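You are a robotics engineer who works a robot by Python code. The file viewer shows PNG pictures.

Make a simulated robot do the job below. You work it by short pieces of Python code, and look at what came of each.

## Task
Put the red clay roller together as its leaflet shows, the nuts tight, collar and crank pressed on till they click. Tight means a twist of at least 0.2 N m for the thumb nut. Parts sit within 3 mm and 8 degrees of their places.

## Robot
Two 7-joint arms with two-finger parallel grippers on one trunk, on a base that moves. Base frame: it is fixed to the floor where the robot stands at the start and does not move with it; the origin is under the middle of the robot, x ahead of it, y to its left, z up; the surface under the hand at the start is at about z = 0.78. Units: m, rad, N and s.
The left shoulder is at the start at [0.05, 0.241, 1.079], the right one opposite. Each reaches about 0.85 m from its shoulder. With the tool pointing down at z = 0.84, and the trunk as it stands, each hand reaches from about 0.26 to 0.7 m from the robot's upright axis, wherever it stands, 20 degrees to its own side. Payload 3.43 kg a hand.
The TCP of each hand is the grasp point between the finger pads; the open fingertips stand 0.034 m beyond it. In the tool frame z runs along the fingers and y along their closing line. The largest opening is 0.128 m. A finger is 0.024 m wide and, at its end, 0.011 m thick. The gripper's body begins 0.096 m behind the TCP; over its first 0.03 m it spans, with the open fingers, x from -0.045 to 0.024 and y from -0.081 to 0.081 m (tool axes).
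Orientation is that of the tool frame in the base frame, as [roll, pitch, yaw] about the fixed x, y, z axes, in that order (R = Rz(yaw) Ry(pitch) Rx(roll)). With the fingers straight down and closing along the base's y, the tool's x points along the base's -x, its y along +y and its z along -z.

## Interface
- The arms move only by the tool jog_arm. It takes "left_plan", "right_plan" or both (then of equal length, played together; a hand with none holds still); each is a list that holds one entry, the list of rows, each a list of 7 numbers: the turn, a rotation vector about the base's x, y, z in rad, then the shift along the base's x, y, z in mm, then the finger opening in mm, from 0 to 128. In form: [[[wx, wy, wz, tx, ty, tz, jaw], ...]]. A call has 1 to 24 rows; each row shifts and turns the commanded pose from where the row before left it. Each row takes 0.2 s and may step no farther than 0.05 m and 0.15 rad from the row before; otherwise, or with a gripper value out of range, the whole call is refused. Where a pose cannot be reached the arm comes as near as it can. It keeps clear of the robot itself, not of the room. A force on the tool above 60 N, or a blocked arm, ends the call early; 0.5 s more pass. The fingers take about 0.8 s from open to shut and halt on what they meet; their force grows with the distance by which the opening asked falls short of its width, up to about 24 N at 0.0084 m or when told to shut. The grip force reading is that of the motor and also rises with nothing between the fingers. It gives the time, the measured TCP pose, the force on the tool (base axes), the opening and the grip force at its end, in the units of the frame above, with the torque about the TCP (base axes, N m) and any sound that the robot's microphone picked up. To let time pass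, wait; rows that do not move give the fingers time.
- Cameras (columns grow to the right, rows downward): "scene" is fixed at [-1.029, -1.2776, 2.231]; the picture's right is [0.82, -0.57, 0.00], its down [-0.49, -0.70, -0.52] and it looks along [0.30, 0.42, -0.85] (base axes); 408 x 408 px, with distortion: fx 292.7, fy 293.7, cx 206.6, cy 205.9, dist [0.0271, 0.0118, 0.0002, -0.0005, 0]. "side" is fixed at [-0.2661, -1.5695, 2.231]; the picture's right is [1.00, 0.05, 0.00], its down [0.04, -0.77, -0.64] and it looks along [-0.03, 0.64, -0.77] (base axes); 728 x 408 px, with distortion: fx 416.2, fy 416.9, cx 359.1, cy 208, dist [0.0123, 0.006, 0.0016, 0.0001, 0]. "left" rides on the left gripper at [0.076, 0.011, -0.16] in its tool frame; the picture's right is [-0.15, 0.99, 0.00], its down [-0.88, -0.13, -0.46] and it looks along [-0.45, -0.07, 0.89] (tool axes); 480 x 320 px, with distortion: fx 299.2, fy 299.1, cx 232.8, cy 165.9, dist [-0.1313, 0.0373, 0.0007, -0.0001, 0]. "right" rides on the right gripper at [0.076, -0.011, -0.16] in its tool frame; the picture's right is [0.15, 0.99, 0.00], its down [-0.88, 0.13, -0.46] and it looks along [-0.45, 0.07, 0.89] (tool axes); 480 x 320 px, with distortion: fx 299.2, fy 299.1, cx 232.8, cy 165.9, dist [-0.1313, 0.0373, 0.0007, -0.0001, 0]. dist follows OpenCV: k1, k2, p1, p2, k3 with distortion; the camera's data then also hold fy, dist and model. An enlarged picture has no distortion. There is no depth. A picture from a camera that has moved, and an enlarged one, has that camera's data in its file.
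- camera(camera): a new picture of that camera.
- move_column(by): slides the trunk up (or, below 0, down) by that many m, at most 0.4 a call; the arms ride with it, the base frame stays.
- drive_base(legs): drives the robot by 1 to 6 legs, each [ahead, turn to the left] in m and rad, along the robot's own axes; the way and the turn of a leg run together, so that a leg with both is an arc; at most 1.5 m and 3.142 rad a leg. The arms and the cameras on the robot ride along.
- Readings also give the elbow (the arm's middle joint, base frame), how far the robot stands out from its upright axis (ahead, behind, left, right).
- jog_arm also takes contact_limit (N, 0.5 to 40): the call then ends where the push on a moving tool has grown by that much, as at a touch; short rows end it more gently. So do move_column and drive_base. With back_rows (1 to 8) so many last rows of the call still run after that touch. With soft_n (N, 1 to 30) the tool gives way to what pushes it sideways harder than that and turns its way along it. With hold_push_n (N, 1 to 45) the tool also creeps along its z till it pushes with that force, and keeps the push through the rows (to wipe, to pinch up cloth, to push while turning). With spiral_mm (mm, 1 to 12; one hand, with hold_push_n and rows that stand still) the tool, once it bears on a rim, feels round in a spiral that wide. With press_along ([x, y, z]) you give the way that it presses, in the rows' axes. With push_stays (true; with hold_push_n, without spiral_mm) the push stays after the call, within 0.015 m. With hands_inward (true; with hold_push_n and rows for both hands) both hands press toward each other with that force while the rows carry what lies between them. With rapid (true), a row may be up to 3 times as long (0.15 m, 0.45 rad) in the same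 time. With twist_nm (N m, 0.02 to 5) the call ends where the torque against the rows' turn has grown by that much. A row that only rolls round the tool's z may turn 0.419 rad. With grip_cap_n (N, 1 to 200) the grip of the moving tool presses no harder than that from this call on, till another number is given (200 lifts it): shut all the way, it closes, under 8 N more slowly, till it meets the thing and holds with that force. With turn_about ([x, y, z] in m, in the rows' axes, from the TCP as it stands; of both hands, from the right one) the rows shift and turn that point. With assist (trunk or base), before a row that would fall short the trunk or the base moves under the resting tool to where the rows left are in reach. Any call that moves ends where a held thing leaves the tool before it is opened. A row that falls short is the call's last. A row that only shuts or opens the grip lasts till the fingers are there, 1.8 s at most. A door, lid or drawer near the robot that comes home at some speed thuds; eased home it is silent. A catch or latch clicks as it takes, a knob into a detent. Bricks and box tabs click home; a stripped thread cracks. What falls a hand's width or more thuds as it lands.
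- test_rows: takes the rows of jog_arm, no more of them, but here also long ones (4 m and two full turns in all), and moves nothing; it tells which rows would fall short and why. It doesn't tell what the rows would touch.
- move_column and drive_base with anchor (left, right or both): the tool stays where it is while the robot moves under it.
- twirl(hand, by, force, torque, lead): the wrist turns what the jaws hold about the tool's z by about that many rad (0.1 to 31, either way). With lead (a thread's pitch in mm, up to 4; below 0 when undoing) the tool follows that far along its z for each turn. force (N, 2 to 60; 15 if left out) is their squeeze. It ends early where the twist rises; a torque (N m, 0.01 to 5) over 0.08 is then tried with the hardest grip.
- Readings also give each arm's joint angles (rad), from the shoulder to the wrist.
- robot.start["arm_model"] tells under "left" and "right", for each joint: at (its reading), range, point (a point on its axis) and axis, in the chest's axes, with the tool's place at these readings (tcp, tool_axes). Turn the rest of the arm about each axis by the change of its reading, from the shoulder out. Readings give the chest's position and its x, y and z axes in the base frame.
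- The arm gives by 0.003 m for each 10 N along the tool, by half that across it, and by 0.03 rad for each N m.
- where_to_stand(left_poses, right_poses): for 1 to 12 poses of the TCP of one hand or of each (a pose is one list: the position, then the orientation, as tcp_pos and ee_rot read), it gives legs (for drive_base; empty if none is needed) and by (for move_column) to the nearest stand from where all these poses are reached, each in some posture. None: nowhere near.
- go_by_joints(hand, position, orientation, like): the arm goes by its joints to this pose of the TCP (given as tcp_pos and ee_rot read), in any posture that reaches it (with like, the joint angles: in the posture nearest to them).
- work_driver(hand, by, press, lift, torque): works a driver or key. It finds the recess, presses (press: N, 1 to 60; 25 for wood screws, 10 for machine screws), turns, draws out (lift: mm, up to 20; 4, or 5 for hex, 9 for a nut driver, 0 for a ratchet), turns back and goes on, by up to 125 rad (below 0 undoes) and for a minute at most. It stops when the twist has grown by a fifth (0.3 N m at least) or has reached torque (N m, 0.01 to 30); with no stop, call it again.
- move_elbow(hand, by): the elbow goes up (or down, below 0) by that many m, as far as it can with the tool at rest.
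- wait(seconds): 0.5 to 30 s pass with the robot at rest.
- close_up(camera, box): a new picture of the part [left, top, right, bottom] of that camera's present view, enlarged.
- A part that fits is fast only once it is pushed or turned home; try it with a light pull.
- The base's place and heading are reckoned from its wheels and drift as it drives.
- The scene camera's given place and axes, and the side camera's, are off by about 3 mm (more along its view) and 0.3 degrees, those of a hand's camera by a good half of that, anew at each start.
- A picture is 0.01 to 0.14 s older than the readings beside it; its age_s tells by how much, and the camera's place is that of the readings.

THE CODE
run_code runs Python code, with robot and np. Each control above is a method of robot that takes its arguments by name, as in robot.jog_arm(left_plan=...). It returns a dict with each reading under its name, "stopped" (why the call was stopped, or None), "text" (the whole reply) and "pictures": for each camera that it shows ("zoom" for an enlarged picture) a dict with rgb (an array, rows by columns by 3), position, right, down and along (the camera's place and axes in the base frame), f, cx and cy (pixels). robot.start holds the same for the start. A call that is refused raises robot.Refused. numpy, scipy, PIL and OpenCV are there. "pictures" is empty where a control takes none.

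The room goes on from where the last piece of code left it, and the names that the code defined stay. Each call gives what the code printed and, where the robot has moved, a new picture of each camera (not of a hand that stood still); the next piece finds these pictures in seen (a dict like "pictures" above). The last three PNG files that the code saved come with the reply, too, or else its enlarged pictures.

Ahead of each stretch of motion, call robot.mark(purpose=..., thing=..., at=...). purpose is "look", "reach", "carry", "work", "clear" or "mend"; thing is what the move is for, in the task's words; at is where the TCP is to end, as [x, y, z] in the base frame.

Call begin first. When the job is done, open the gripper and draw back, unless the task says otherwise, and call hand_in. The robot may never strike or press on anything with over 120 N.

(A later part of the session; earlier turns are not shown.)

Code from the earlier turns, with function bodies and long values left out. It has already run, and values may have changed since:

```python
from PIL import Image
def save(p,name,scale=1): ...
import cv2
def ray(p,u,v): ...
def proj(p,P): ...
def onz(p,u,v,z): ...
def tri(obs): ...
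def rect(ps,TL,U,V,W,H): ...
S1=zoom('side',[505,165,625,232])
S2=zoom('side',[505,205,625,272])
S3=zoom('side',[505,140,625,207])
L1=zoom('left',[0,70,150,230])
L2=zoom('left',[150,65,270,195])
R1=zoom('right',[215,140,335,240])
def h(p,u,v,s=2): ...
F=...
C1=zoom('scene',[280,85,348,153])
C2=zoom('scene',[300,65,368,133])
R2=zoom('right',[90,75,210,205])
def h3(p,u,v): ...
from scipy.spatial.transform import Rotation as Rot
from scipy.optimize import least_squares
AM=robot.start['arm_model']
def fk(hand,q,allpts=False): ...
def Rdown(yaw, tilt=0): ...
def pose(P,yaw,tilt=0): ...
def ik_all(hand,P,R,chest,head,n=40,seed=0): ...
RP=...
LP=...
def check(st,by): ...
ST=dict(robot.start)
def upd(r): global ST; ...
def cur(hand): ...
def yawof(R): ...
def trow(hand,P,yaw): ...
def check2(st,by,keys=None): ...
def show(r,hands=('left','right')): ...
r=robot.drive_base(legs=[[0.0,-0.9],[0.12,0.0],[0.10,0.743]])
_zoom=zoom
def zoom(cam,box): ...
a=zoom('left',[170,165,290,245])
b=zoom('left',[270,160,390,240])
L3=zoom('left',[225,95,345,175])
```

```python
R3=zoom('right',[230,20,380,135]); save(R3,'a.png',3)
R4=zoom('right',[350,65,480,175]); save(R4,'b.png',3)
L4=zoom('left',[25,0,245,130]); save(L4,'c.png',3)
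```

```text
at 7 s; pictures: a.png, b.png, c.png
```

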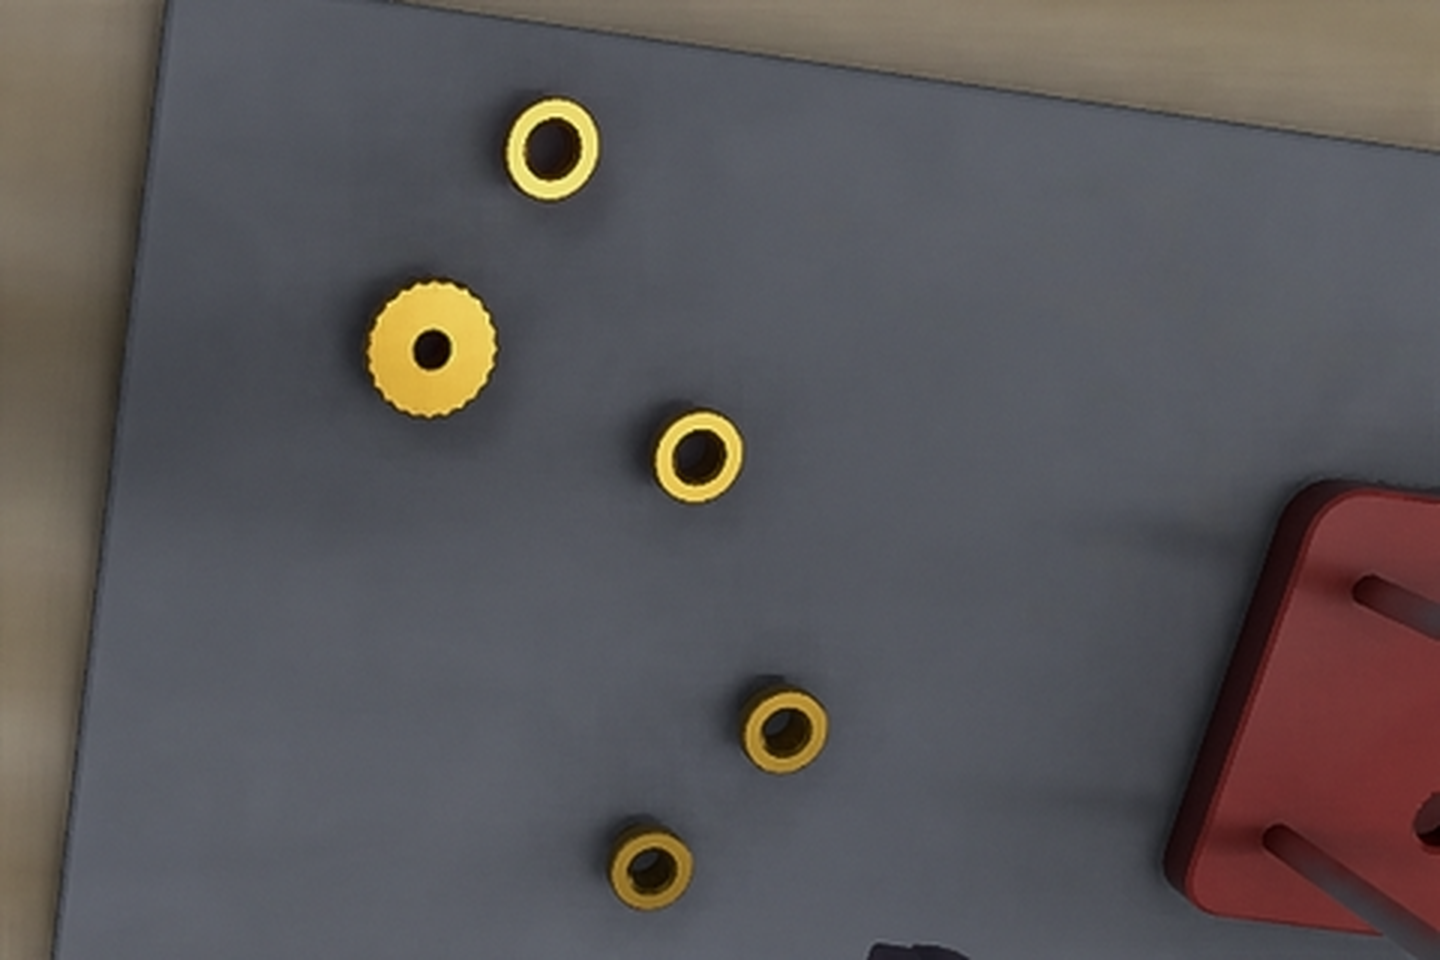

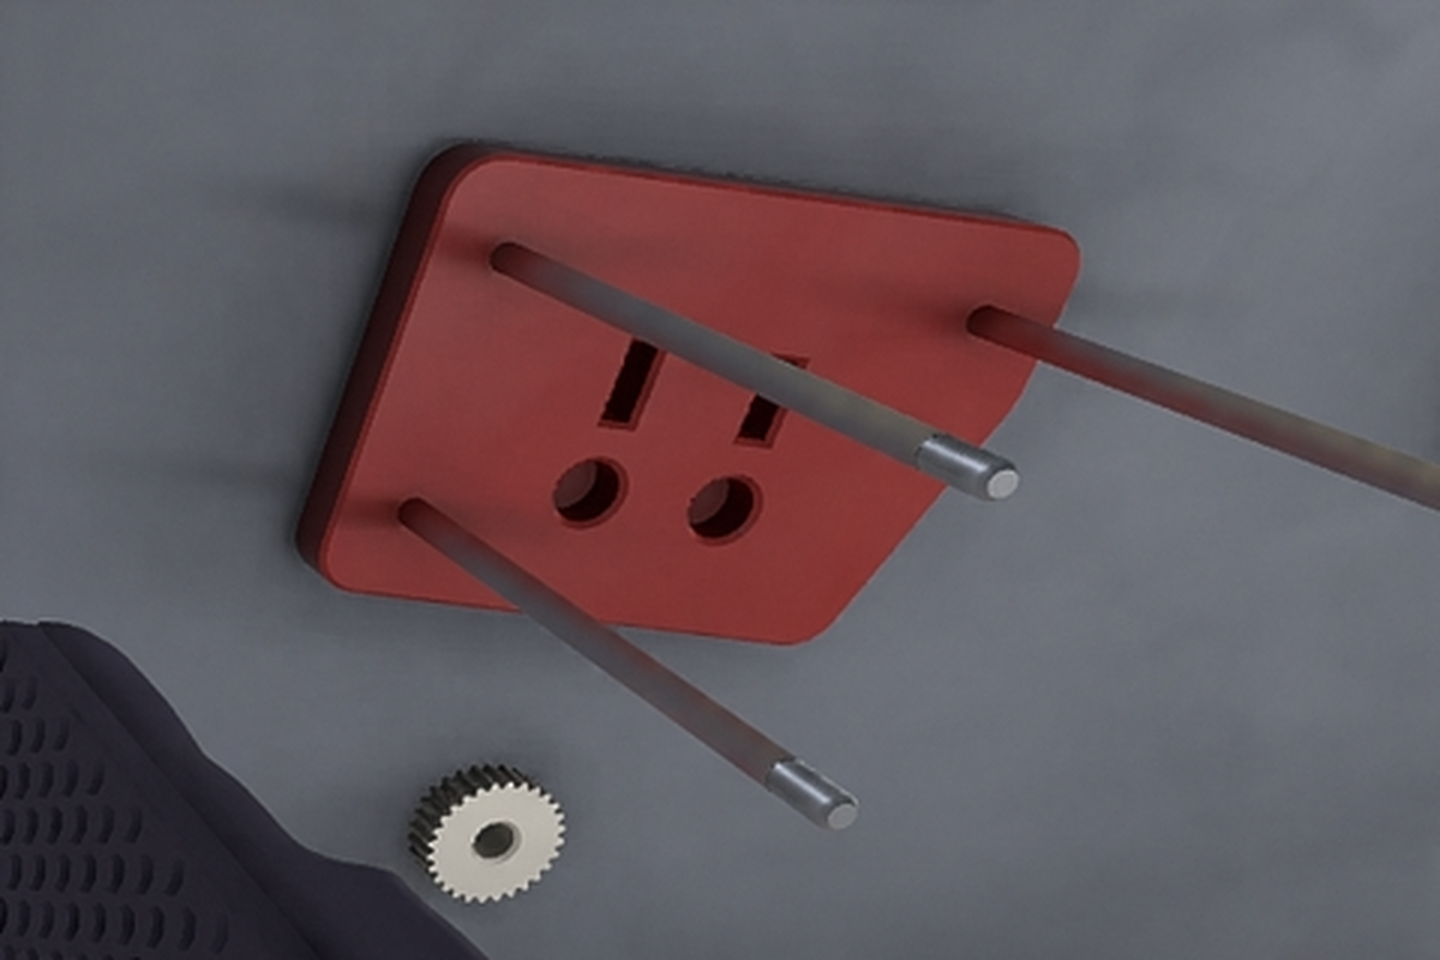

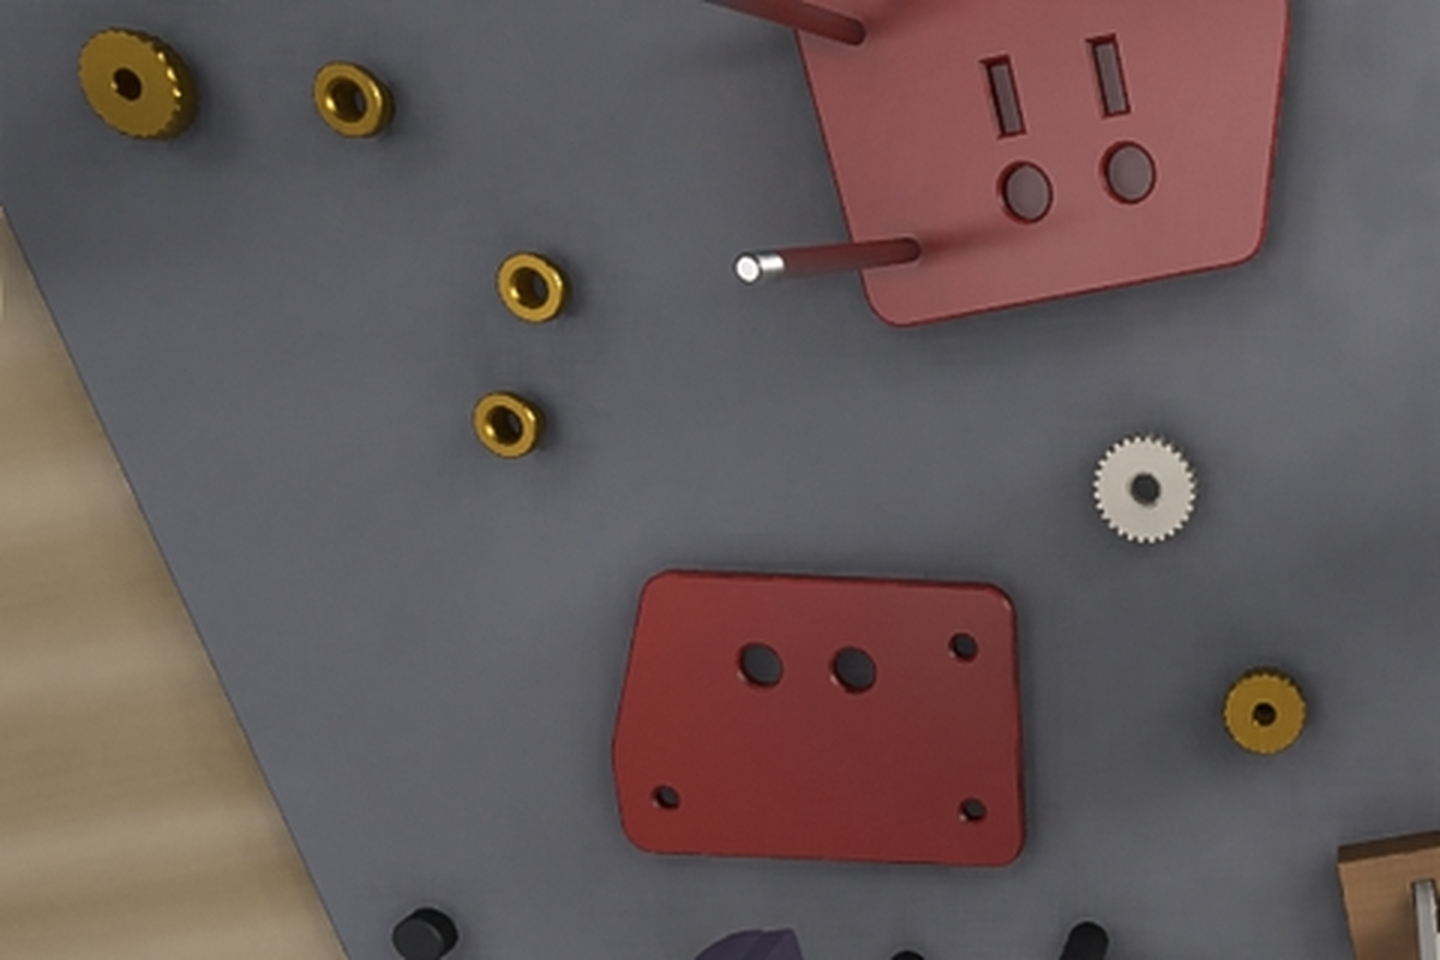

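```python
for p,c in [(S1,'side'),(S2,'side'),(S3,'side'),(C1,'scene'),(C2,'scene'),(L1,'left'),(L2,'left'),(R1,'right'),(R2,'right')]: p['cam']=c;p['t']=0
for k in ('rod1b','rod2b','rod3b'): F.pop(k,None)
def add(p,s,**kw):
    for k,(u,v) in kw.items(): F.setdefault(k,[]).append(h(p,u,v,s))
add(R3,3,bush1=(553,148),nut1=(432.5,349),bush2=(699,456),bush3=(785.5,731),bush4=(652,869))
add(R4,3,holeA=(591,492),holeB=(725,509.5),rod1t=(1002,484),rod2t=(842,815),gear1=(496,842))
add(L4,3,nut1=(126,83),bush2=(349,99),bush3=(530,287),bush4=(506,425),holeA=(1024,192),holeB=(1128,172),rod2t=(747,268),gear1=(1145,489),nut2=(1265,714),tpB=(759,665),tpA=(853,670),tp2=(962,646),tp1=(972,810),tp3=(665,797),collar=(418,939))
add(L3,2,strip2t=(163,505),strip1t=(419,465),rolAt=(806,532),rolAs=(728,413))
add(S3,2,rolAt=(1160,202),rolAs=(1099,303),rolBt=(1118,121),rolBs=(1077,192))
CAL={c:np.zeros(6) for c in('left','right','side','scene')}; DR=np.zeros(3); X={}
def cpose(p,cal=None,dr=None):
    cal=CAL if cal is None else cal; dr=DR if dr is None else dr
    Rc=np.array([p['right'],p['down'],p['along']]).T; U,_,Vt=np.linalg.svd(Rc);Rc=U@Vt
    c=cal[p['cam']]; o=np.array(p['position'])+Rc@c[:3]; Rc=Rc@Rot.from_rotvec(c[3:]).as_matrix()
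    if p['cam'] in('side','scene') or p['t']==0:
        Rd=Rot.from_rotvec([0,0,dr[2]]).as_matrix();c0=np.array([.5,-.3,0]);o=Rd@(o-c0)+c0+[dr[0],dr[1],0];Rc=Rd@Rc
    return o,Rc
def cp(p):
    o,Rc=cpose(p);q=dict(p);q.update(position=o,right=Rc[:,0],down=Rc[:,1],along=Rc[:,2]);return q
EXTRA=[]
def ba(verbose=True):
    global DR
    keys=[k for k in F if len(F[k])>=2]
    cams=list(CAL)
    x0=np.r_[np.concatenate([CAL[c] for c in cams]),DR,np.concatenate([X[k] if k in X else tri([(cp(p),u,v) for p,u,v in F[k]])[0] for k in keys])]
    def res(x,det=False):
        cal={c:x[6*i:6*i+6] for i,c in enumerate(cams)};dr=x[24:27];out=[];cache={};D={}
        pts={k:x[27+3*i:30+3*i] for i,k in enumerate(keys)}
        for k in keys:
            P=pts[k]
            for p,u,v in F[k]:
                if id(p) not in cache: cache[id(p)]=cpose(p,cal,dr)
                o,Rc=cache[id(p)];d=Rc.T@(P-o)
                e=np.array([p['cx']+p['f']*d[0]/d[2]-u,p['cy']+p['f']*d[1]/d[2]-v])*d[2]/p['f']
                sg=np.hypot(0.8*d[2]/p['f'],0.0001)
                out+=list(e/sg);D.setdefault(k,[]).append((p['cam'][0]+str(int(p['t'])),np.round(e*1000,2).tolist()))
        for c in cams:
            s=1 if c in('side','scene') else 0.55
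            out+=list(cal[c][:3]/(0.003*s))+list(cal[c][3:]/(0.0045*s))
        out+=list(dr/[0.01,0.01,0.02])
        for fn in EXTRA: out+=list(fn(cal,pts))
        return D if det else np.array(out)
    s=least_squares(res,x0,x_scale=1e-3,loss='soft_l1',f_scale=2)
    for i,c in enumerate(cams): CAL[c]=s.x[6*i:6*i+6]
    DR=s.x[24:27];D=res(s.x,True);cov=np.linalg.inv(s.jac.T@s.jac);sd=np.sqrt(np.diag(cov))
    for i,k in enumerate(keys):
        X[k]=s.x[27+3*i:30+3*i]
        if verbose is True or (verbose and k in verbose): print(k,X[k],'sd',np.round(sd[27+3*i:30+3*i]*1000,1),'worst',max(D[k],key=lambda a:np.hypot(*a[1])))
    for i,c in enumerate(cams): print(c,CAL[c]*1000,'sd',np.round(sd[6*i:6*i+6]*1000,1))
    print('drift',DR,'rms',np.sqrt(np.mean(s.fun**2)))
    return D
D=ba()
```

```text
holeA [ 0.482  -0.3251  0.8049] sd [1.5 1.4 1.8] worst ('l7', [0.03, -0.44])
holeB [ 0.4863 -0.2978  0.805 ] sd [1.5 1.4 1.8] worst ('l7', [-0.11, -0.46])
rod2t [ 0.4849 -0.3591  0.9447] sd [1.4 1.3 1.5] worst ('s0', [0.5, -0.77])
rod3t [ 0.4507 -0.2593  0.9434] sd [1.4 1.5 1.6] worst ('s0', [-0.11, 0.01])
gear1 [ 0.5614 -0.3237  0.7988] sd [1.6 1.5 1.9] worst ('s0', [0.21, -0.05])
tpA [ 0.5819 -0.4251  0.7969] sd [1.6 1.4 1.9] worst ('l0', [-0.08, -0.43])
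tpB [ 0.5719 -0.4508  0.7968] sd [1.6 1.4 1.8] worst ('l0', [-0.26, -0.64])
tp2 [ 0.5861 -0.3913  0.7972] sd [1.6 1.5 1.9] worst ('l0', [-0.42, -0.65])
tp3 [ 0.5994 -0.4969  0.7971] sd [1.6 1.4 1.9] worst ('l0', [-0.28, -1.0])
hub [ 0.61   -0.0574  0.8014] sd [1.9 1.8 2.3] worst ('s0', [0.38, 0.23])
bush1 [ 0.3539 -0.5124  0.8017] sd [1.5 1.4 1.7] worst ('s0', [0.24, 0.43])
bush2 [ 0.4078 -0.4816  0.8019] sd [1.5 1.4 1.7] worst ('l7', [-0.33, 0.22])
bush3 [ 0.4611 -0.4599  0.8019] sd [1.5 1.4 1.8] worst ('r0', [-0.13, 0.44])
bush4 [ 0.4894 -0.4845  0.802 ] sd [1.5 1.4 1.8] worst ('r0', [0.08, 0.55])
nut1 [ 0.3871 -0.5328  0.803 ] sd [1.5 1.4 1.7] worst ('l7', [-0.14, 0.47])
nut2 [ 0.6313 -0.313   0.8038] sd [1.7 1.5 2.1] worst ('s0', [-0.33, -0.3])
sp1t [ 0.6869 -0.3931  0.9055] sd [2.3 2.2 2.7] worst ('s0', [-0.04, -0.2])
sp2t [ 0.677  -0.4533  0.9069] sd [2.2 2.1 2.6] worst ('s0', [0.01, 0.04])
sp3t [ 0.6682 -0.5123  0.9064] sd [2.2 2.  2.6] worst ('s0', [-0.04, -0.22])
collar [ 0.6153 -0.5925  0.7995] sd [1.7 1.4 1.9] worst ('l7', [0.01, 0.84])
strip1t [ 0.7102 -0.236   0.9192] sd [1.8 1.5 2.1] worst ('s0', [0.93, 0.26])
strip2t [ 0.7027 -0.2852  0.9189] sd [1.7 1.5 2. ] worst ('s0', [0.06, 0.33])
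tp1 [ 0.6326 -0.4094  0.7976] sd [1.7 1.5 2. ] worst ('l7', [-0.08, 0.52])
gear2 [ 0.5009 -0.0559  0.7988] sd [1.9 1.7 2.6] worst ('s0', [-0.08, 0.01])
knob [ 0.5513 -0.0637  0.8305] sd [2.  1.7 2.6] worst ('s0', [0.64, -0.13])
rod1t [ 0.4364 -0.3496  0.9424] sd [1.5 1.8 2.2] worst ('s0', [-0.26, -0.56])
rolAt [ 0.7192 -0.1772  0.9688] sd [1.9 1.6 2.3] worst ('s0', [0.22, -0.03])
rolAs [ 0.7186 -0.1776  0.9187] sd [1.9 1.7 2.3] worst ('s0', [-0.22, 0.01])
left [ 0.0552 -0.9883 -0.4453 -0.5328  0.4024  0.8036] sd [1.4 1.3 1.3 1.8 2.  1.6]
right [-0.2962  0.9598  0.3236  1.1223 -0.8826 -1.4875] sd [1.3 1.3 1.3 2.  1.8 1.6]
side [ 0.3434  0.6166 -0.6107 -0.2992  0.0338  0.4462] sd [2.4 2.6 2.6 1.5 1.4 1.9]
scene [-0.7269 -0.3614  0.5873  3.9095 -1.7361  4.2746] sd [2.7 2.6 2.7 1.4 1.5 2. ]
drift [0.0009 0.0052 0.0083] rms 0.38082457549656107
at 7 s; pictures: none, as the robot has not moved
```

```python
def draw(p,items,name,s=2):
    im=cv2.resize(np.asarray(p['rgb']).astype('uint8'),None,fx=s,fy=s,interpolation=cv2.INTER_LANCZOS4)
    q=cp(p)
    for it in items:
        pts=np.atleast_2d(it[0]);col=it[1] if len(it)>1 else (0,255,0)
        uv=(proj(q,pts)+.5)*s-.5
        if len(pts)==1:
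            u,v=np.round(uv[0]).astype(int);cv2.drawMarker(im,(int(u),int(v)),col,cv2.MARKER_CROSS,12,1)
        else: cv2.polylines(im,[np.round(uv*16).astype('int32')],False,col,1,cv2.LINE_AA,4)
    Image.fromarray(im).save(name); return im
def circ(c,r,n=49,R=np.eye(3)):
    a=np.linspace(0,2*np.pi,n);return np.array(c)+(np.stack([r*np.cos(a),r*np.sin(a),0*a],1))@R.T
def toolpose(p):
    # exact tool pose from the given camera pose and the nominal mount
    return p['tcp'],p['R']
def fing(p,w):
    P,R=toolpose(p);out=[]
    for sg in(-1,1):
        L=np.array([[.012,sg*w/2,-.02],[.012,sg*w/2,.034],[-.012,sg*w/2,.034],[-.012,sg*w/2,-.02]])
        out.append((P+L@R.T,(0,255,0)))
        L=np.array([[.012,sg*w/2,.034],[.012,sg*(w/2+.011),.034],[.012,sg*(w/2+.011),0.0]])
        out.append((P+L@R.T,(255,255,0)))
    return out
fa=zoom('right',[85,95,165,160]);draw(fa,fing(fa,.1282),'a.png',2)
fb=zoom('right',[305,120,385,185]);draw(fb,fing(fb,.1282),'b.png',2)
fc=zoom('side',[545,150,625,235]);save(fc,'c.png',2)
```

```text
at 7 s; pictures: a.png, b.png, c.png
```

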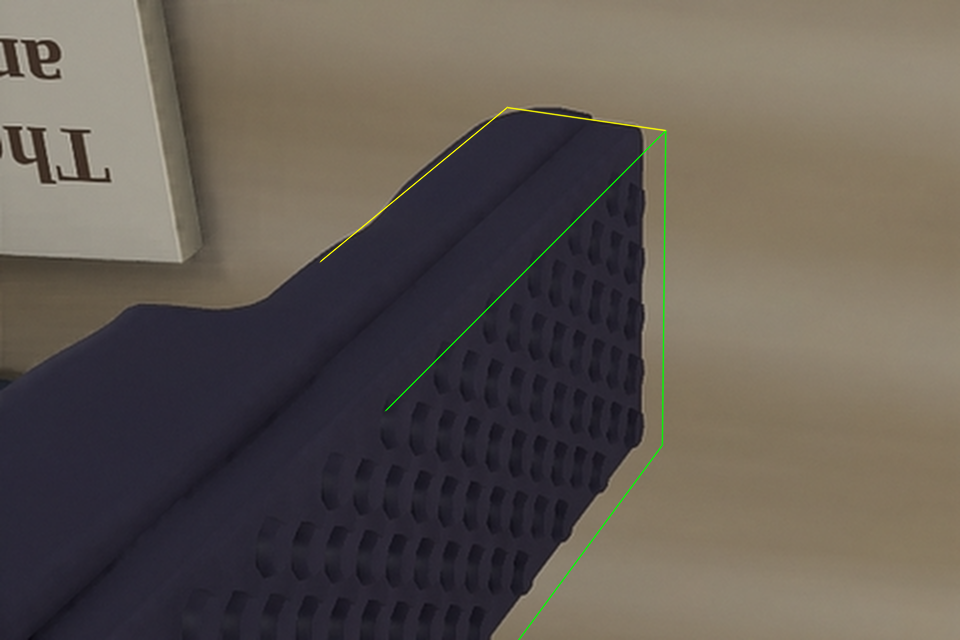

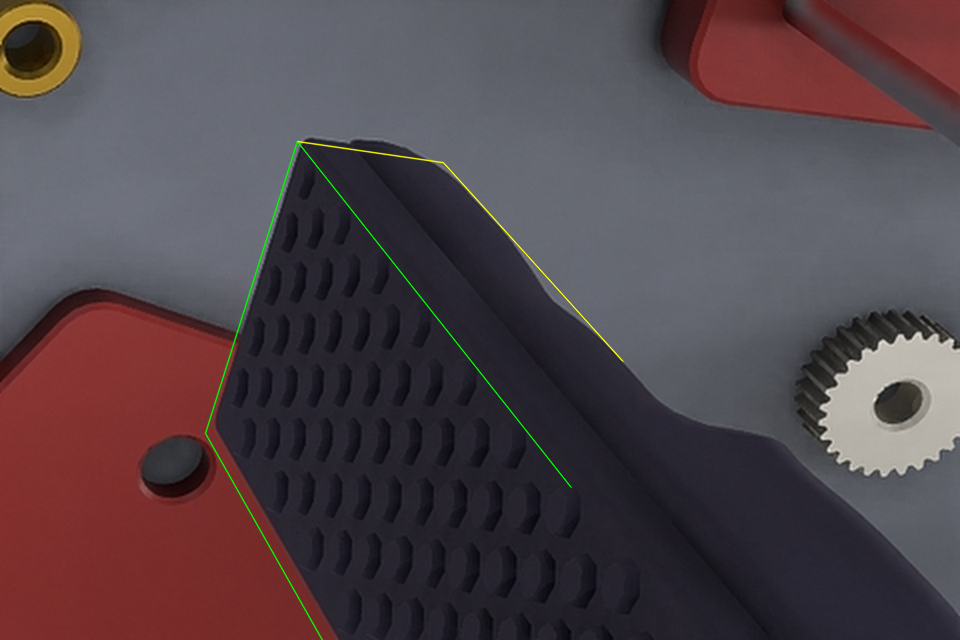

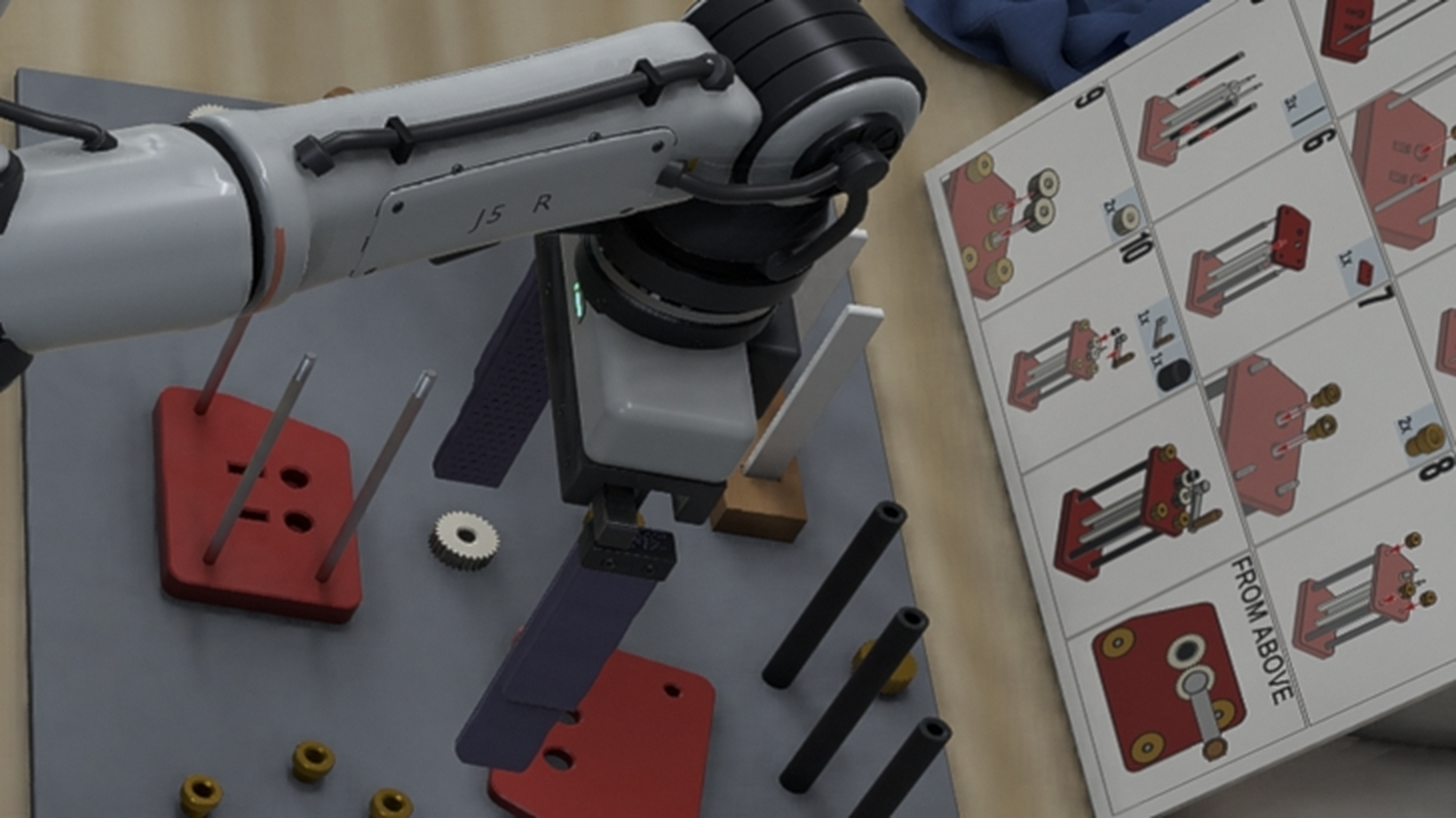

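```python
fd=zoom('left',[85,120,165,185]);draw(fd,[],'a.png',2)
fe=zoom('left',[305,95,385,160]);draw(fe,[],'b.png',2)
q0=np.array(ST['right_joint angles'])
def margins(hand,q):
    rg=np.array(AM[hand]['range']);return np.minimum(q-rg[:,0],rg[:,1]-q)
def ik_near(hand,P,R,qref,w=None):
    ch=np.array(ST['chest position']);Rc=np.array(ST['chest axes']).T
    Pl=Rc.T@(np.array(P)-ch);Rl=Rc.T@R;rg=np.array(AM[hand]['range'])
    def f(q):
        p,r=fk(hand,q);m=margins(hand,q)
        return np.r_[1000*(p-Pl),300*Rot.from_matrix(r@Rl.T).as_rotvec(),0.3*(q-qref),0.3/(m+0.15)]
    s=least_squares(f,np.clip(qref,rg[:,0]+.01,rg[:,1]-.01),bounds=(rg[:,0],rg[:,1]));return s.x,np.linalg.norm(s.fun[:6])
print(np.array(ST['chest axes']))
```

```text
[[ 0.9849 -0.1732 -0.0002]
 [ 0.1732  0.9849 -0.0001]
 [ 0.0002  0.0001  1.    ]]
at 7 s; pictures: a.png, b.png
```

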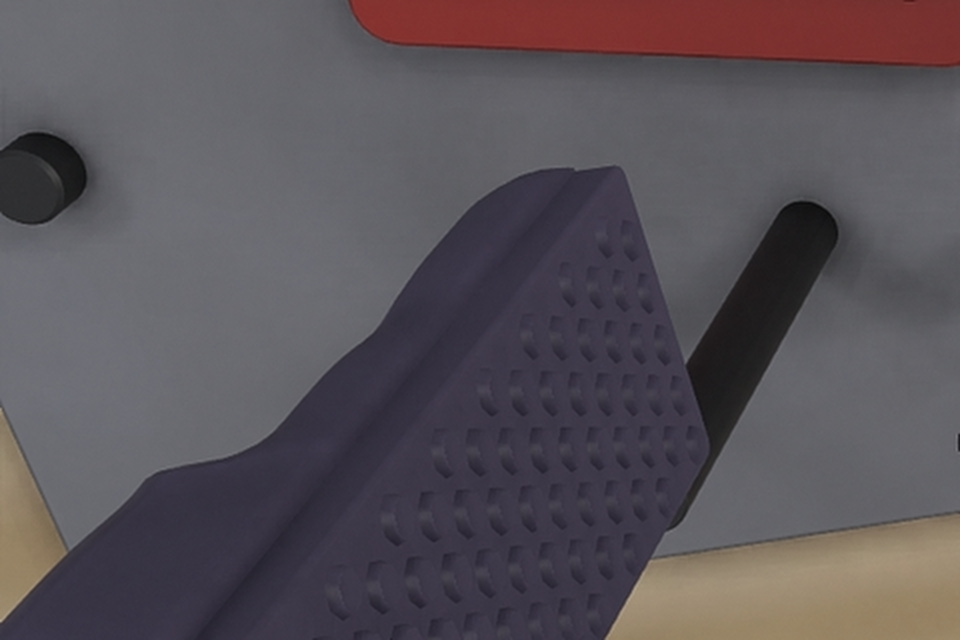

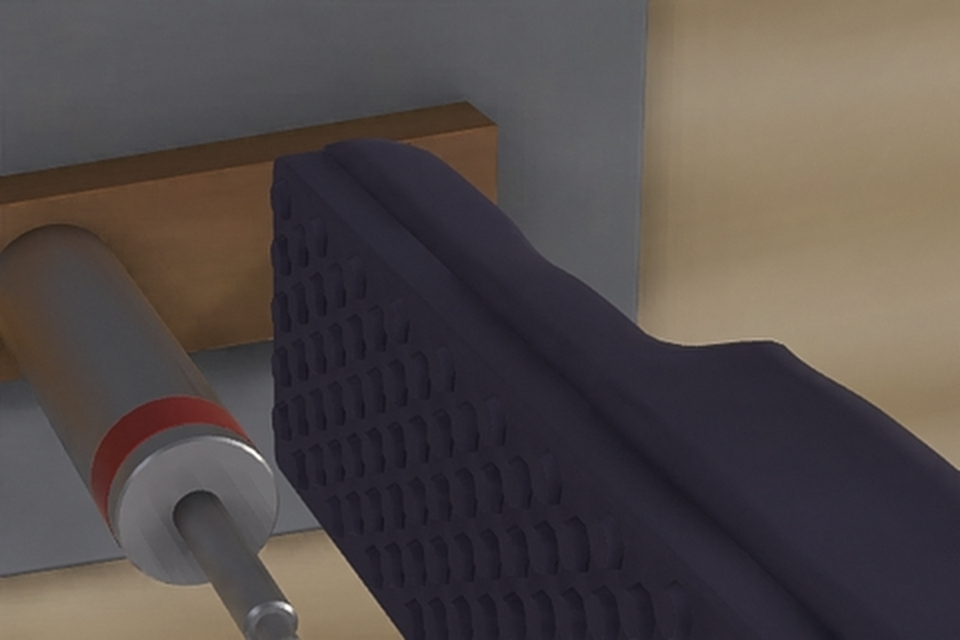

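```python
FO=[(h(fa,643,127),1,-1),(h(fa,641,444),-1,-1),(h(fb,302,138),1,1),(h(fb,214,428),-1,1),
    (h(fd,622,166),1,-1),(h(fd,711,448),-1,-1),(h(fe,274,157),1,1),(h(fe,276,467),-1,1)]
FG=np.zeros(3)
def fres(cal,pts):
    # linear in the 3 shape unknowns: eliminate them with their priors
    r=[];J=[]
    for (p,u,v),sx,sy in FO:
        o,Rc=cpose(p,cal,np.zeros(3));P=p['tcp']+p['R']@np.array([sx*.0117,sy*.0641,.034]);d=Rc.T@(P-o)
        n=np.array([[1,0,-d[0]/d[2]],[0,1,-d[1]/d[2]]])@Rc.T@p['R']@np.diag([sx,sy,1])
        r+=list(np.array([p['cx']+p['f']*d[0]/d[2]-u,p['cy']+p['f']*d[1]/d[2]-v])*d[2]/p['f']/0.00015);J+=list(n/0.00015)
    J=np.vstack([J,np.diag(1/np.array([.0005,.0005,.0007]))]);r=np.r_[r,0,0,0]
    s=np.linalg.lstsq(J,-r,rcond=None)[0];FG[:]=s
    return r+J@s
EXTRA[:]=[fres]
D=ba(); print(FG*1000, fres(CAL,X))
qn=np.array([1.5,0.7,-1.3,1.9,1.9,-1.6,0.0])
for k,(P,yaw) in RP.items():
    q,e=ik_near('right',P,Rdown(yaw),qn);print(k,np.round(q,2),round(e,2),'elbow',np.array(ST['chest position'])+np.array(ST['chest axes']).T@fk('right',q,True)[2][3])
```

```text
holeA [ 0.4829 -0.3249  0.8043] sd [0.7 0.5 1.4] worst ('l7', [0.08, -0.3])
holeB [ 0.4872 -0.2977  0.8044] sd [0.7 0.5 1.4] worst ('l7', [-0.08, -0.29])
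rod2t [ 0.4858 -0.359   0.9442] sd [0.5 0.4 1.2] worst ('s0', [0.53, -0.73])
rod3t [ 0.4515 -0.2592  0.943 ] sd [0.7 0.6 1.3] worst ('s0', [-0.07, 0.01])
gear1 [ 0.5624 -0.3234  0.7982] sd [0.7 0.6 1.5] worst ('s0', [0.3, 0.01])
tpA [ 0.5829 -0.4248  0.7962] sd [0.8 0.6 1.5] worst ('l0', [-0.17, -0.65])
tpB [ 0.5729 -0.4505  0.7961] sd [0.8 0.6 1.5] worst ('l0', [-0.35, -0.88])
tp2 [ 0.587  -0.391   0.7966] sd [0.8 0.6 1.5] worst ('l0', [-0.49, -0.86])
tp3 [ 0.6004 -0.4966  0.7964] sd [0.8 0.6 1.5] worst ('l0', [-0.4, -1.27])
hub [ 0.6109 -0.057   0.8008] sd [1.1 0.8 1.9] worst ('s0', [0.41, 0.29])
bush1 [ 0.3548 -0.512   0.801 ] sd [0.7 0.5 1.4] worst ('s0', [0.09, 0.4])
bush2 [ 0.4086 -0.4813  0.8012] sd [0.7 0.4 1.4] worst ('r0', [0.02, 0.36])
bush3 [ 0.4619 -0.4597  0.8013] sd [0.7 0.4 1.4] worst ('r0', [-0.13, 0.58])
bush4 [ 0.4903 -0.4842  0.8014] sd [0.7 0.5 1.4] worst ('r0', [0.08, 0.71])
nut1 [ 0.388  -0.5325  0.8024] sd [0.7 0.5 1.4] worst ('l7', [-0.04, 0.34])
nut2 [ 0.6322 -0.3127  0.8031] sd [0.9 0.7 1.7] worst ('s0', [-0.32, -0.28])
sp1t [ 0.6878 -0.3928  0.9049] sd [1.8 1.7 2.4] worst ('s0', [-0.04, -0.2])
sp2t [ 0.6779 -0.4531  0.9062] sd [1.7 1.6 2.3] worst ('s0', [0.01, 0.03])
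sp3t [ 0.6692 -0.512   0.9058] sd [1.7 1.5 2.3] worst ('s0', [-0.04, -0.24])
collar [ 0.6162 -0.5923  0.7988] sd [0.9 0.6 1.6] worst ('l7', [0.02, 0.78])
strip1t [ 0.711  -0.2357  0.9186] sd [0.9 0.5 1.7] worst ('s0', [0.88, 0.31])
strip2t [ 0.7036 -0.285   0.9183] sd [0.8 0.4 1.6] worst ('s0', [0.04, 0.37])
tp1 [ 0.6335 -0.4092  0.797 ] sd [0.9 0.6 1.7] worst ('l7', [-0.07, 0.52])
gear2 [ 0.5016 -0.0556  0.7984] sd [1.2 0.7 2.2] worst ('s0', [-0.04, 0.0])
knob [ 0.552  -0.0634  0.8301] sd [1.3 0.7 2.2] worst ('s0', [0.67, -0.14])
rod1t [ 0.4374 -0.3493  0.9417] sd [0.8 1.3 1.9] worst ('s0', [-0.26, -0.51])
rolAt [ 0.7201 -0.1769  0.9682] sd [1.1 0.6 1.9] worst ('s0', [0.14, -0.02])
rolAs [ 0.7195 -0.1772  0.918 ] sd [1.1 0.7 2. ] worst ('s0', [-0.3, 0.02])
left [ 0.045  -0.8011  0.0423 -0.9613  1.5545  0.5319] sd [0.3 0.4 1.  1.4 1.5 0.9]
right [ 0.2993  1.0952  1.462   0.7798 -1.4835 -0.197 ] sd [0.4 0.5 1.  1.8 1.5 0.9]
side [ 0.6134  0.3777 -0.0376 -0.3027  0.1983  0.8283] sd [2.3 2.5 2.4 1.4 1.3 1.6]
scene [-0.8621 -0.6412  0.9574  4.012  -1.7802  4.7407] sd [2.7 2.6 2.7 1.3 1.4 1.7]
drift [0.0011 0.005  0.0088] rms 0.47470796656080994
[ 0.1193  0.5925 -0.2149] [ 0.1659  0.0747  0.2988 -2.2641  0.5852  0.8056 -0.9048  0.612  -0.2954 -0.0487  0.5459  2.5164 -0.2182 -0.4563 -0.1582 -1.1594  0.2386  1.185  -0.3071]
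bush1 [ 0.92  1.6  -1.36  2.47  1.24 -1.29 -0.67] 0.05 elbow [ 0.1274 -0.6972  1.1549]
bush2 [ 0.97  1.34 -1.31  2.36  1.25 -1.44  2.57] 0.02 elbow [ 0.1937 -0.6959  1.1121]
nut1 [ 0.97  1.56 -1.35  2.34  1.3  -1.31  0.64] 0.01 elbow [ 0.1384 -0.6984  1.1482]
nut3 [ 1.41  0.31 -1.6   0.92  1.5  -1.42  0.45] 0.0 elbow [ 0.4507 -0.5145  1.1097]
sp3 [ 1.64  0.73 -1.69  1.3   1.64 -1.51 -1.01] 0.0 elbow [ 0.3782 -0.62    1.1716]
sp1 [ 1.74  0.47 -1.73  1.28  1.74 -1.54 -0.8 ] 0.0 elbow [ 0.4259 -0.5604  1.2026]
collar [ 1.37  0.95 -1.56  1.38  1.48 -1.4  -1.15] 0.0 elbow [ 0.3176 -0.6602  1.1184]
hA [ 1.46  0.68 -1.75  2.15  1.36 -1.41 -0.1 ] 0.0 elbow [ 0.386  -0.611   1.1268]
hB [ 0.9   0.52 -1.14  2.11  1.09 -1.89  2.93] 0.06 elbow [ 0.365  -0.5655  0.9915]
rod1hi [ 2.23  0.81 -1.65  2.19  2.17 -1.64 -0.21] 0.0 elbow [ 0.3123 -0.6292  1.2953]
rod3hi [ 2.19  0.49 -1.61  2.06  2.18 -1.54  1.54] 0.0 elbow [ 0.3755 -0.5546  1.3226]
strip [ 1.73  0.03 -1.7   0.95  1.78 -1.56  0.9 ] 0.01 elbow [ 0.4746 -0.4313  1.2051]
tp [ 1.41  0.77 -1.64  1.65  1.44 -1.4  -0.49] 0.0 elbow [ 0.3645 -0.629   1.1195]
tp2 [ 2.56  0.47 -2.21  2.17  2.3  -1.11  2.79] 0.01 elbow [ 0.3124 -0.5418  1.3882]
rolA [ 1.68 -0.24 -1.62  0.61  1.7  -1.62 -0.74] 0.04 elbow [ 0.4766 -0.3487  1.1901]
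at 7 s; pictures: none, as the robot has not moved
```

```python
from scipy.interpolate import PchipInterpolator
JAW={'left':128.,'right':128.}
def tiltvec(R):
    y=yawof(R);return Rot.from_matrix(R@Rdown(y).T).as_rotvec()
YAW={'left':-10.,'right':-10.}
def curyaw(hand):
    y=yawof(cur(hand)[1]);return y+360*np.round((YAW[hand]-y)/360)
def mkpath(hand,wps):
    # wps: (pos, yaw or None, jaw or None[, tilt rotvec])
    p,R=cur(hand);y=curyaw(hand);j=JAW[hand]
    K=[np.r_[p,y,j,tiltvec(R)]]
    for w in wps:
        y=y if w[1] is None else w[1]; j=j if len(w)<3 or w[2] is None else w[2]
        K.append(np.r_[w[0],y,j,w[3] if len(w)>3 else np.zeros(3)])
    return np.array(K)
def plan(K,v=0.032,wmax=0.135,N=None):
    d=np.diff(K,axis=0)
    c=np.maximum.reduce([np.linalg.norm(d[:,:3],axis=1)/v,np.hypot(np.radians(d[:,3]),np.linalg.norm(d[:,5:],axis=1))/wmax,np.abs(d[:,4])/40,np.full(len(d),0.3)])
    s=np.r_[0,np.cumsum(c)];f=PchipInterpolator(s,K)
    ss=np.linspace(0,s[-1],600);Q=f(ss);d=np.diff(Q,axis=0)
    c=np.maximum.reduce([np.linalg.norm(d[:,:3],axis=1)/v,np.hypot(np.radians(d[:,3]),np.linalg.norm(d[:,5:],axis=1))/wmax,np.abs(d[:,4])/40,np.full(len(d),1e-6)])
    L=np.r_[0,np.cumsum(c)]
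    def prof(n): 
        i=np.arange(n);return np.minimum(1,np.minimum((i+1)/2.2,(n-i)/2.8))
    n=1
    while prof(n).sum()<L[-1]: n+=1
    if N: n=max(n,N)
    w=prof(n);Q=f(np.interp(np.r_[0,np.cumsum(w)]/w.sum()*L[-1],L,ss))
    Rs=[Rot.from_rotvec(q[5:]).as_matrix()@Rdown(q[3]) for q in Q]
    return [[*map(float,Rot.from_matrix(Rs[i+1]@Rs[i].T).as_rotvec()),*map(float,(Q[i+1,:3]-Q[i,:3])*1000),float(np.clip(Q[i+1,4],0,128))] for i in range(n)]
def go(test=False,v=0.032,wmax=0.135,N=None,quiet=False,left=None,right=None,**kw):
    W={k:w for k,w in(('left',left),('right',right)) if w is not None}
    Ks={k:mkpath(k,w) for k,w in W.items()}
    n=max(len(plan(K,v,wmax,N)) for K in Ks.values())
    rows={k:plan(K,v,wmax,n) for k,K in Ks.items()}
    if test:
        m=int(np.ceil(n/24));cmp={}
        for k,rr in rows.items():
            cmp[k+'_plan']=[[[*map(float,np.sum(np.array(rr[i:i+m])[:,:6],0)),rr[min(i+m,n)-1][6]] for i in range(0,n,m)]]
        t=robot.test_rows(**cmp)['text'];print(n,'rows:',t);return 'every row is in reach' in t and 'short' not in t
    parts=int(np.ceil(n/24));cut=np.linspace(0,n,parts+1).round().astype(int)
    for a,b in zip(cut[:-1],cut[1:]):
        r=robot.jog_arm(**{k+'_plan':[rr[a:b]] for k,rr in rows.items()},**kw);upd(r)
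        for k in W: JAW[k]=rows[k][b-1][6];YAW[k]=Ks[k][0,3]+(Ks[k][-1,3]-Ks[k][0,3])*b/n
        if r['stopped']: break
    if not quiet: show(r,tuple(W))
    return r
def rows(hand,rr,**kw):
    r=robot.jog_arm(**{hand+'_plan':[[list(map(float,x)) for x in rr]]},**kw);JAW[hand]=float(rr[-1][6]);show(r,(hand,));return r
ch=np.array(ST['chest position']);Rc=np.array(ST['chest axes']).T
qg,e=ik_near('right',[0.4086,-0.4813,1.03],Rdown(81),np.array([1.8,1.1,-1.5,2.2,1.8,-1.6,-0.6]));print(qg,e)
for a in np.linspace(0,1,9):
    P,R,pts,_=fk('right',q0+(qg-q0)*a,True);print(ch+Rc@P,(Rc@R)[:,2],ch+Rc@pts[3])
go(test=True,left=[([0.729,-0.119,1.04],81,46)])
```

```text
[ 2.1789  1.305  -1.7886  2.3312  1.9411 -1.7294 -0.5491] 0.011145433476192323
[ 0.4077 -0.5887  1.0938] [-0.0027 -0.0022 -1.    ] [ 0.1178 -0.6599  1.3014]
[ 0.3909 -0.5944  1.0777] [ 0.0272  0.073  -0.997 ] [ 0.0928 -0.6694  1.2681]
[ 0.3844 -0.5859  1.0589] [ 0.0496  0.1516 -0.9872] [ 0.0834 -0.6782  1.2325]
[ 0.3866 -0.567   1.0425] [ 0.0584  0.218  -0.9742] [ 0.089  -0.6863  1.2003]
[ 0.3936 -0.5422  1.0313] [ 0.0516  0.2576 -0.9649] [ 0.1067 -0.693   1.1767]
[ 0.4014 -0.5165  1.0255] [ 0.0336  0.2592 -0.9652] [ 0.1322 -0.6977  1.1653]
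[ 0.4069 -0.4951  1.0241] [ 0.0134  0.2161 -0.9763] [ 0.1604 -0.6999  1.1677]
[ 0.4093 -0.4824  1.0257] [ 0.0005  0.1277 -0.9918] [ 0.1856 -0.6987  1.1839]
[ 0.4086 -0.4813  1.03  ] [-0. -0. -1.] [ 0.203  -0.6937  1.2115]
14 rows: every row is in reach
at 7 s; pictures: scene, side
```

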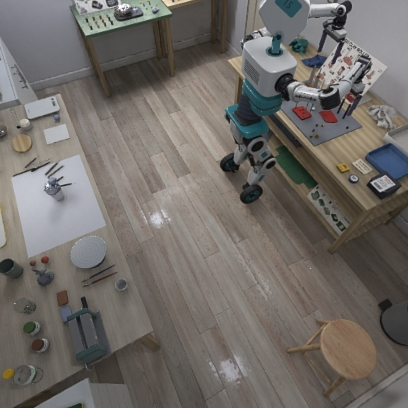

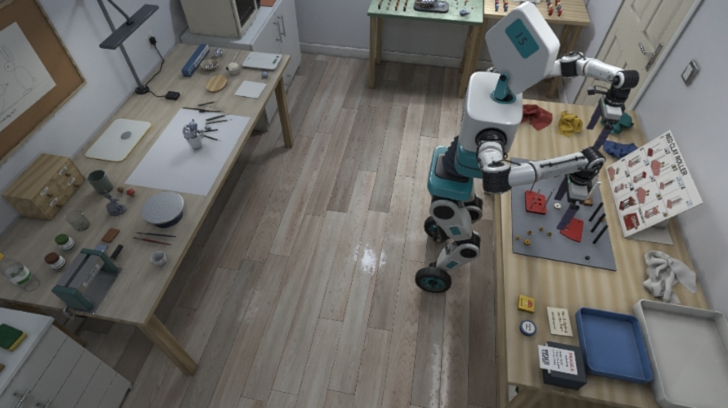

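```python
def mark(purpose,thing,at): robot.mark(purpose=purpose,thing=thing,at=[round(float(x),4) for x in at])
b=X['bush2']
mark('reach','first bush',[b[0],b[1],0.862])
qg,e=ik_near('right',[b[0],b[1],1.02],Rdown(81),np.array([1.8,1.1,-1.5,2.2,1.8,-1.6,-0.6]))
ps=pose([b[0],b[1],1.02],81)
r=robot.go_by_joints(hand='right',position=ps[:3],orientation=ps[3:],like=[float(x) for x in qg]);show(r);YAW['right']=81
W=dict(right=[([b[0],b[1],0.862],81,30)],left=[([0.729,-0.119,1.04],81,46)])
if go(test=True,**W): go(**W)
```

```text
t 11.1 stopped None
left [ 0.5854 -0.2668  1.1671] yaw -10.00 z [ 0.0001  0.0006 -1.    ] F [0.3, 0.1, 0.5] T [0.0, -0.01, -0.03] w 0.1282 g 0.1 q [2.004, -0.04, -1.353, 1.093, -1.257, 1.932, -1.904]
right [ 0.4088 -0.4822  1.0195] yaw 80.94 z [ 0.0037  0.0004 -1.    ] F [0.1, 0.3, 0.3] T [-0.03, 0.0, 0.0] w 0.1282 g 0.0 q [2.035, 1.323, -1.674, 2.351, 1.895, -1.735, -0.536]
14 rows: every row is in reach
t 14.7 stopped None
left [ 0.7273 -0.1182  1.0413] yaw 81.28 z [-0.0024  0.0014 -1.    ] F [-0.3, -0.5, 0.0] T [-0.01, 0.01, -0.02] w 0.0507 g 0.0 q [1.946, 0.335, -1.826, 1.175, -1.196, 1.595, -0.75]
right [ 0.4091 -0.4808  0.8622] yaw 80.99 z [-0.0067  0.     -1.    ] F [0.2, 1.0, -0.4] T [-0.04, -0.01, -0.02] w 0.0356 g 0.1 q [1.686, 1.319, -1.95, 2.379, 1.4, -1.372, -0.517]
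  > left joints allow a turn about the tool's z of: [2.269, -4.014]
  > right joints allow a turn about the tool's z of: [3.491, -2.443]
at 15 s; pictures: scene, right, left, side
```

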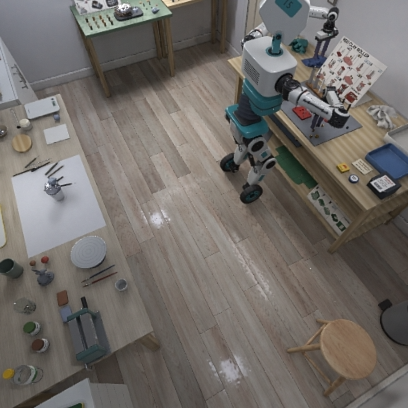

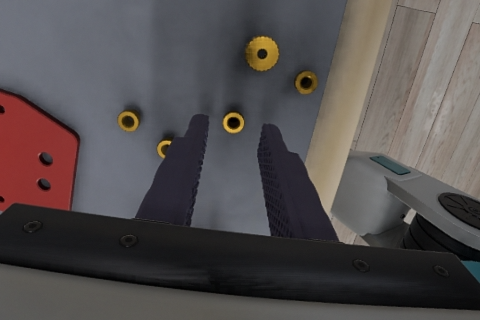

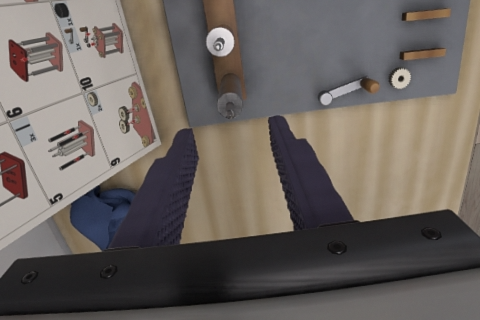

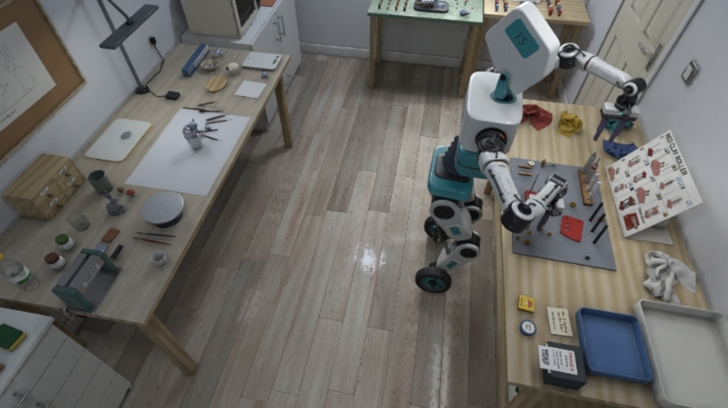

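```python
def raw(cam):
    r=robot.camera(camera=cam);p=r['pictures'][cam];p['cam']=cam;p['t']=ST['t']
    if cam in('left','right'): p['tcp'],p['R']=cur(cam)
    return p
def rawuv(p,P):
    o,Rc=cpose(p);d=Rc.T@(np.array(P)-o);x,y=d[:2]/d[2];k1,k2,p1,p2,k3=p['dist'];r2=x*x+y*y;g=1+k1*r2+k2*r2*r2+k3*r2**3
    return p['cx']+p['f']*(x*g+2*p1*x*y+p2*(r2+2*x*x)),p['cy']+p['fy']*(y*g+p1*(r2+2*y*y)+2*p2*x*y)
def zat(cam,P,k=6):
    p=raw(cam);H,W=p['rgb'].shape[:2];u,v=rawuv(p,P);w,hh=W/k/2,H/k/2
    u=np.clip(u,w,W-w);v=np.clip(v,hh,H-hh)
    return zoom(cam,[u-w,v-hh,u+w,v+hh])
r=robot.camera(camera='right');print(r['text'],r.keys())
Z1=zat('right',X['bush2'],6);draw(Z1,[(circ(X['bush2'],.008),),(X['bush2'],)],'a.png')
Z2=zat('right',(X['nut1']+X['bush1'])/2,4);draw(Z2,[(X['nut1'],),(X['bush1'],)],'b.png')
Z3=zat('right',(X['bush4']+X['tpB'])/2,3);draw(Z3,[(X[k],) for k in('bush4','tpA','tpB')],'c.png')
```

```text
taken dict_keys(['stopped', 'text', 'taken', 'pictures'])
at 15 s; pictures: a.png, b.png, c.png
```

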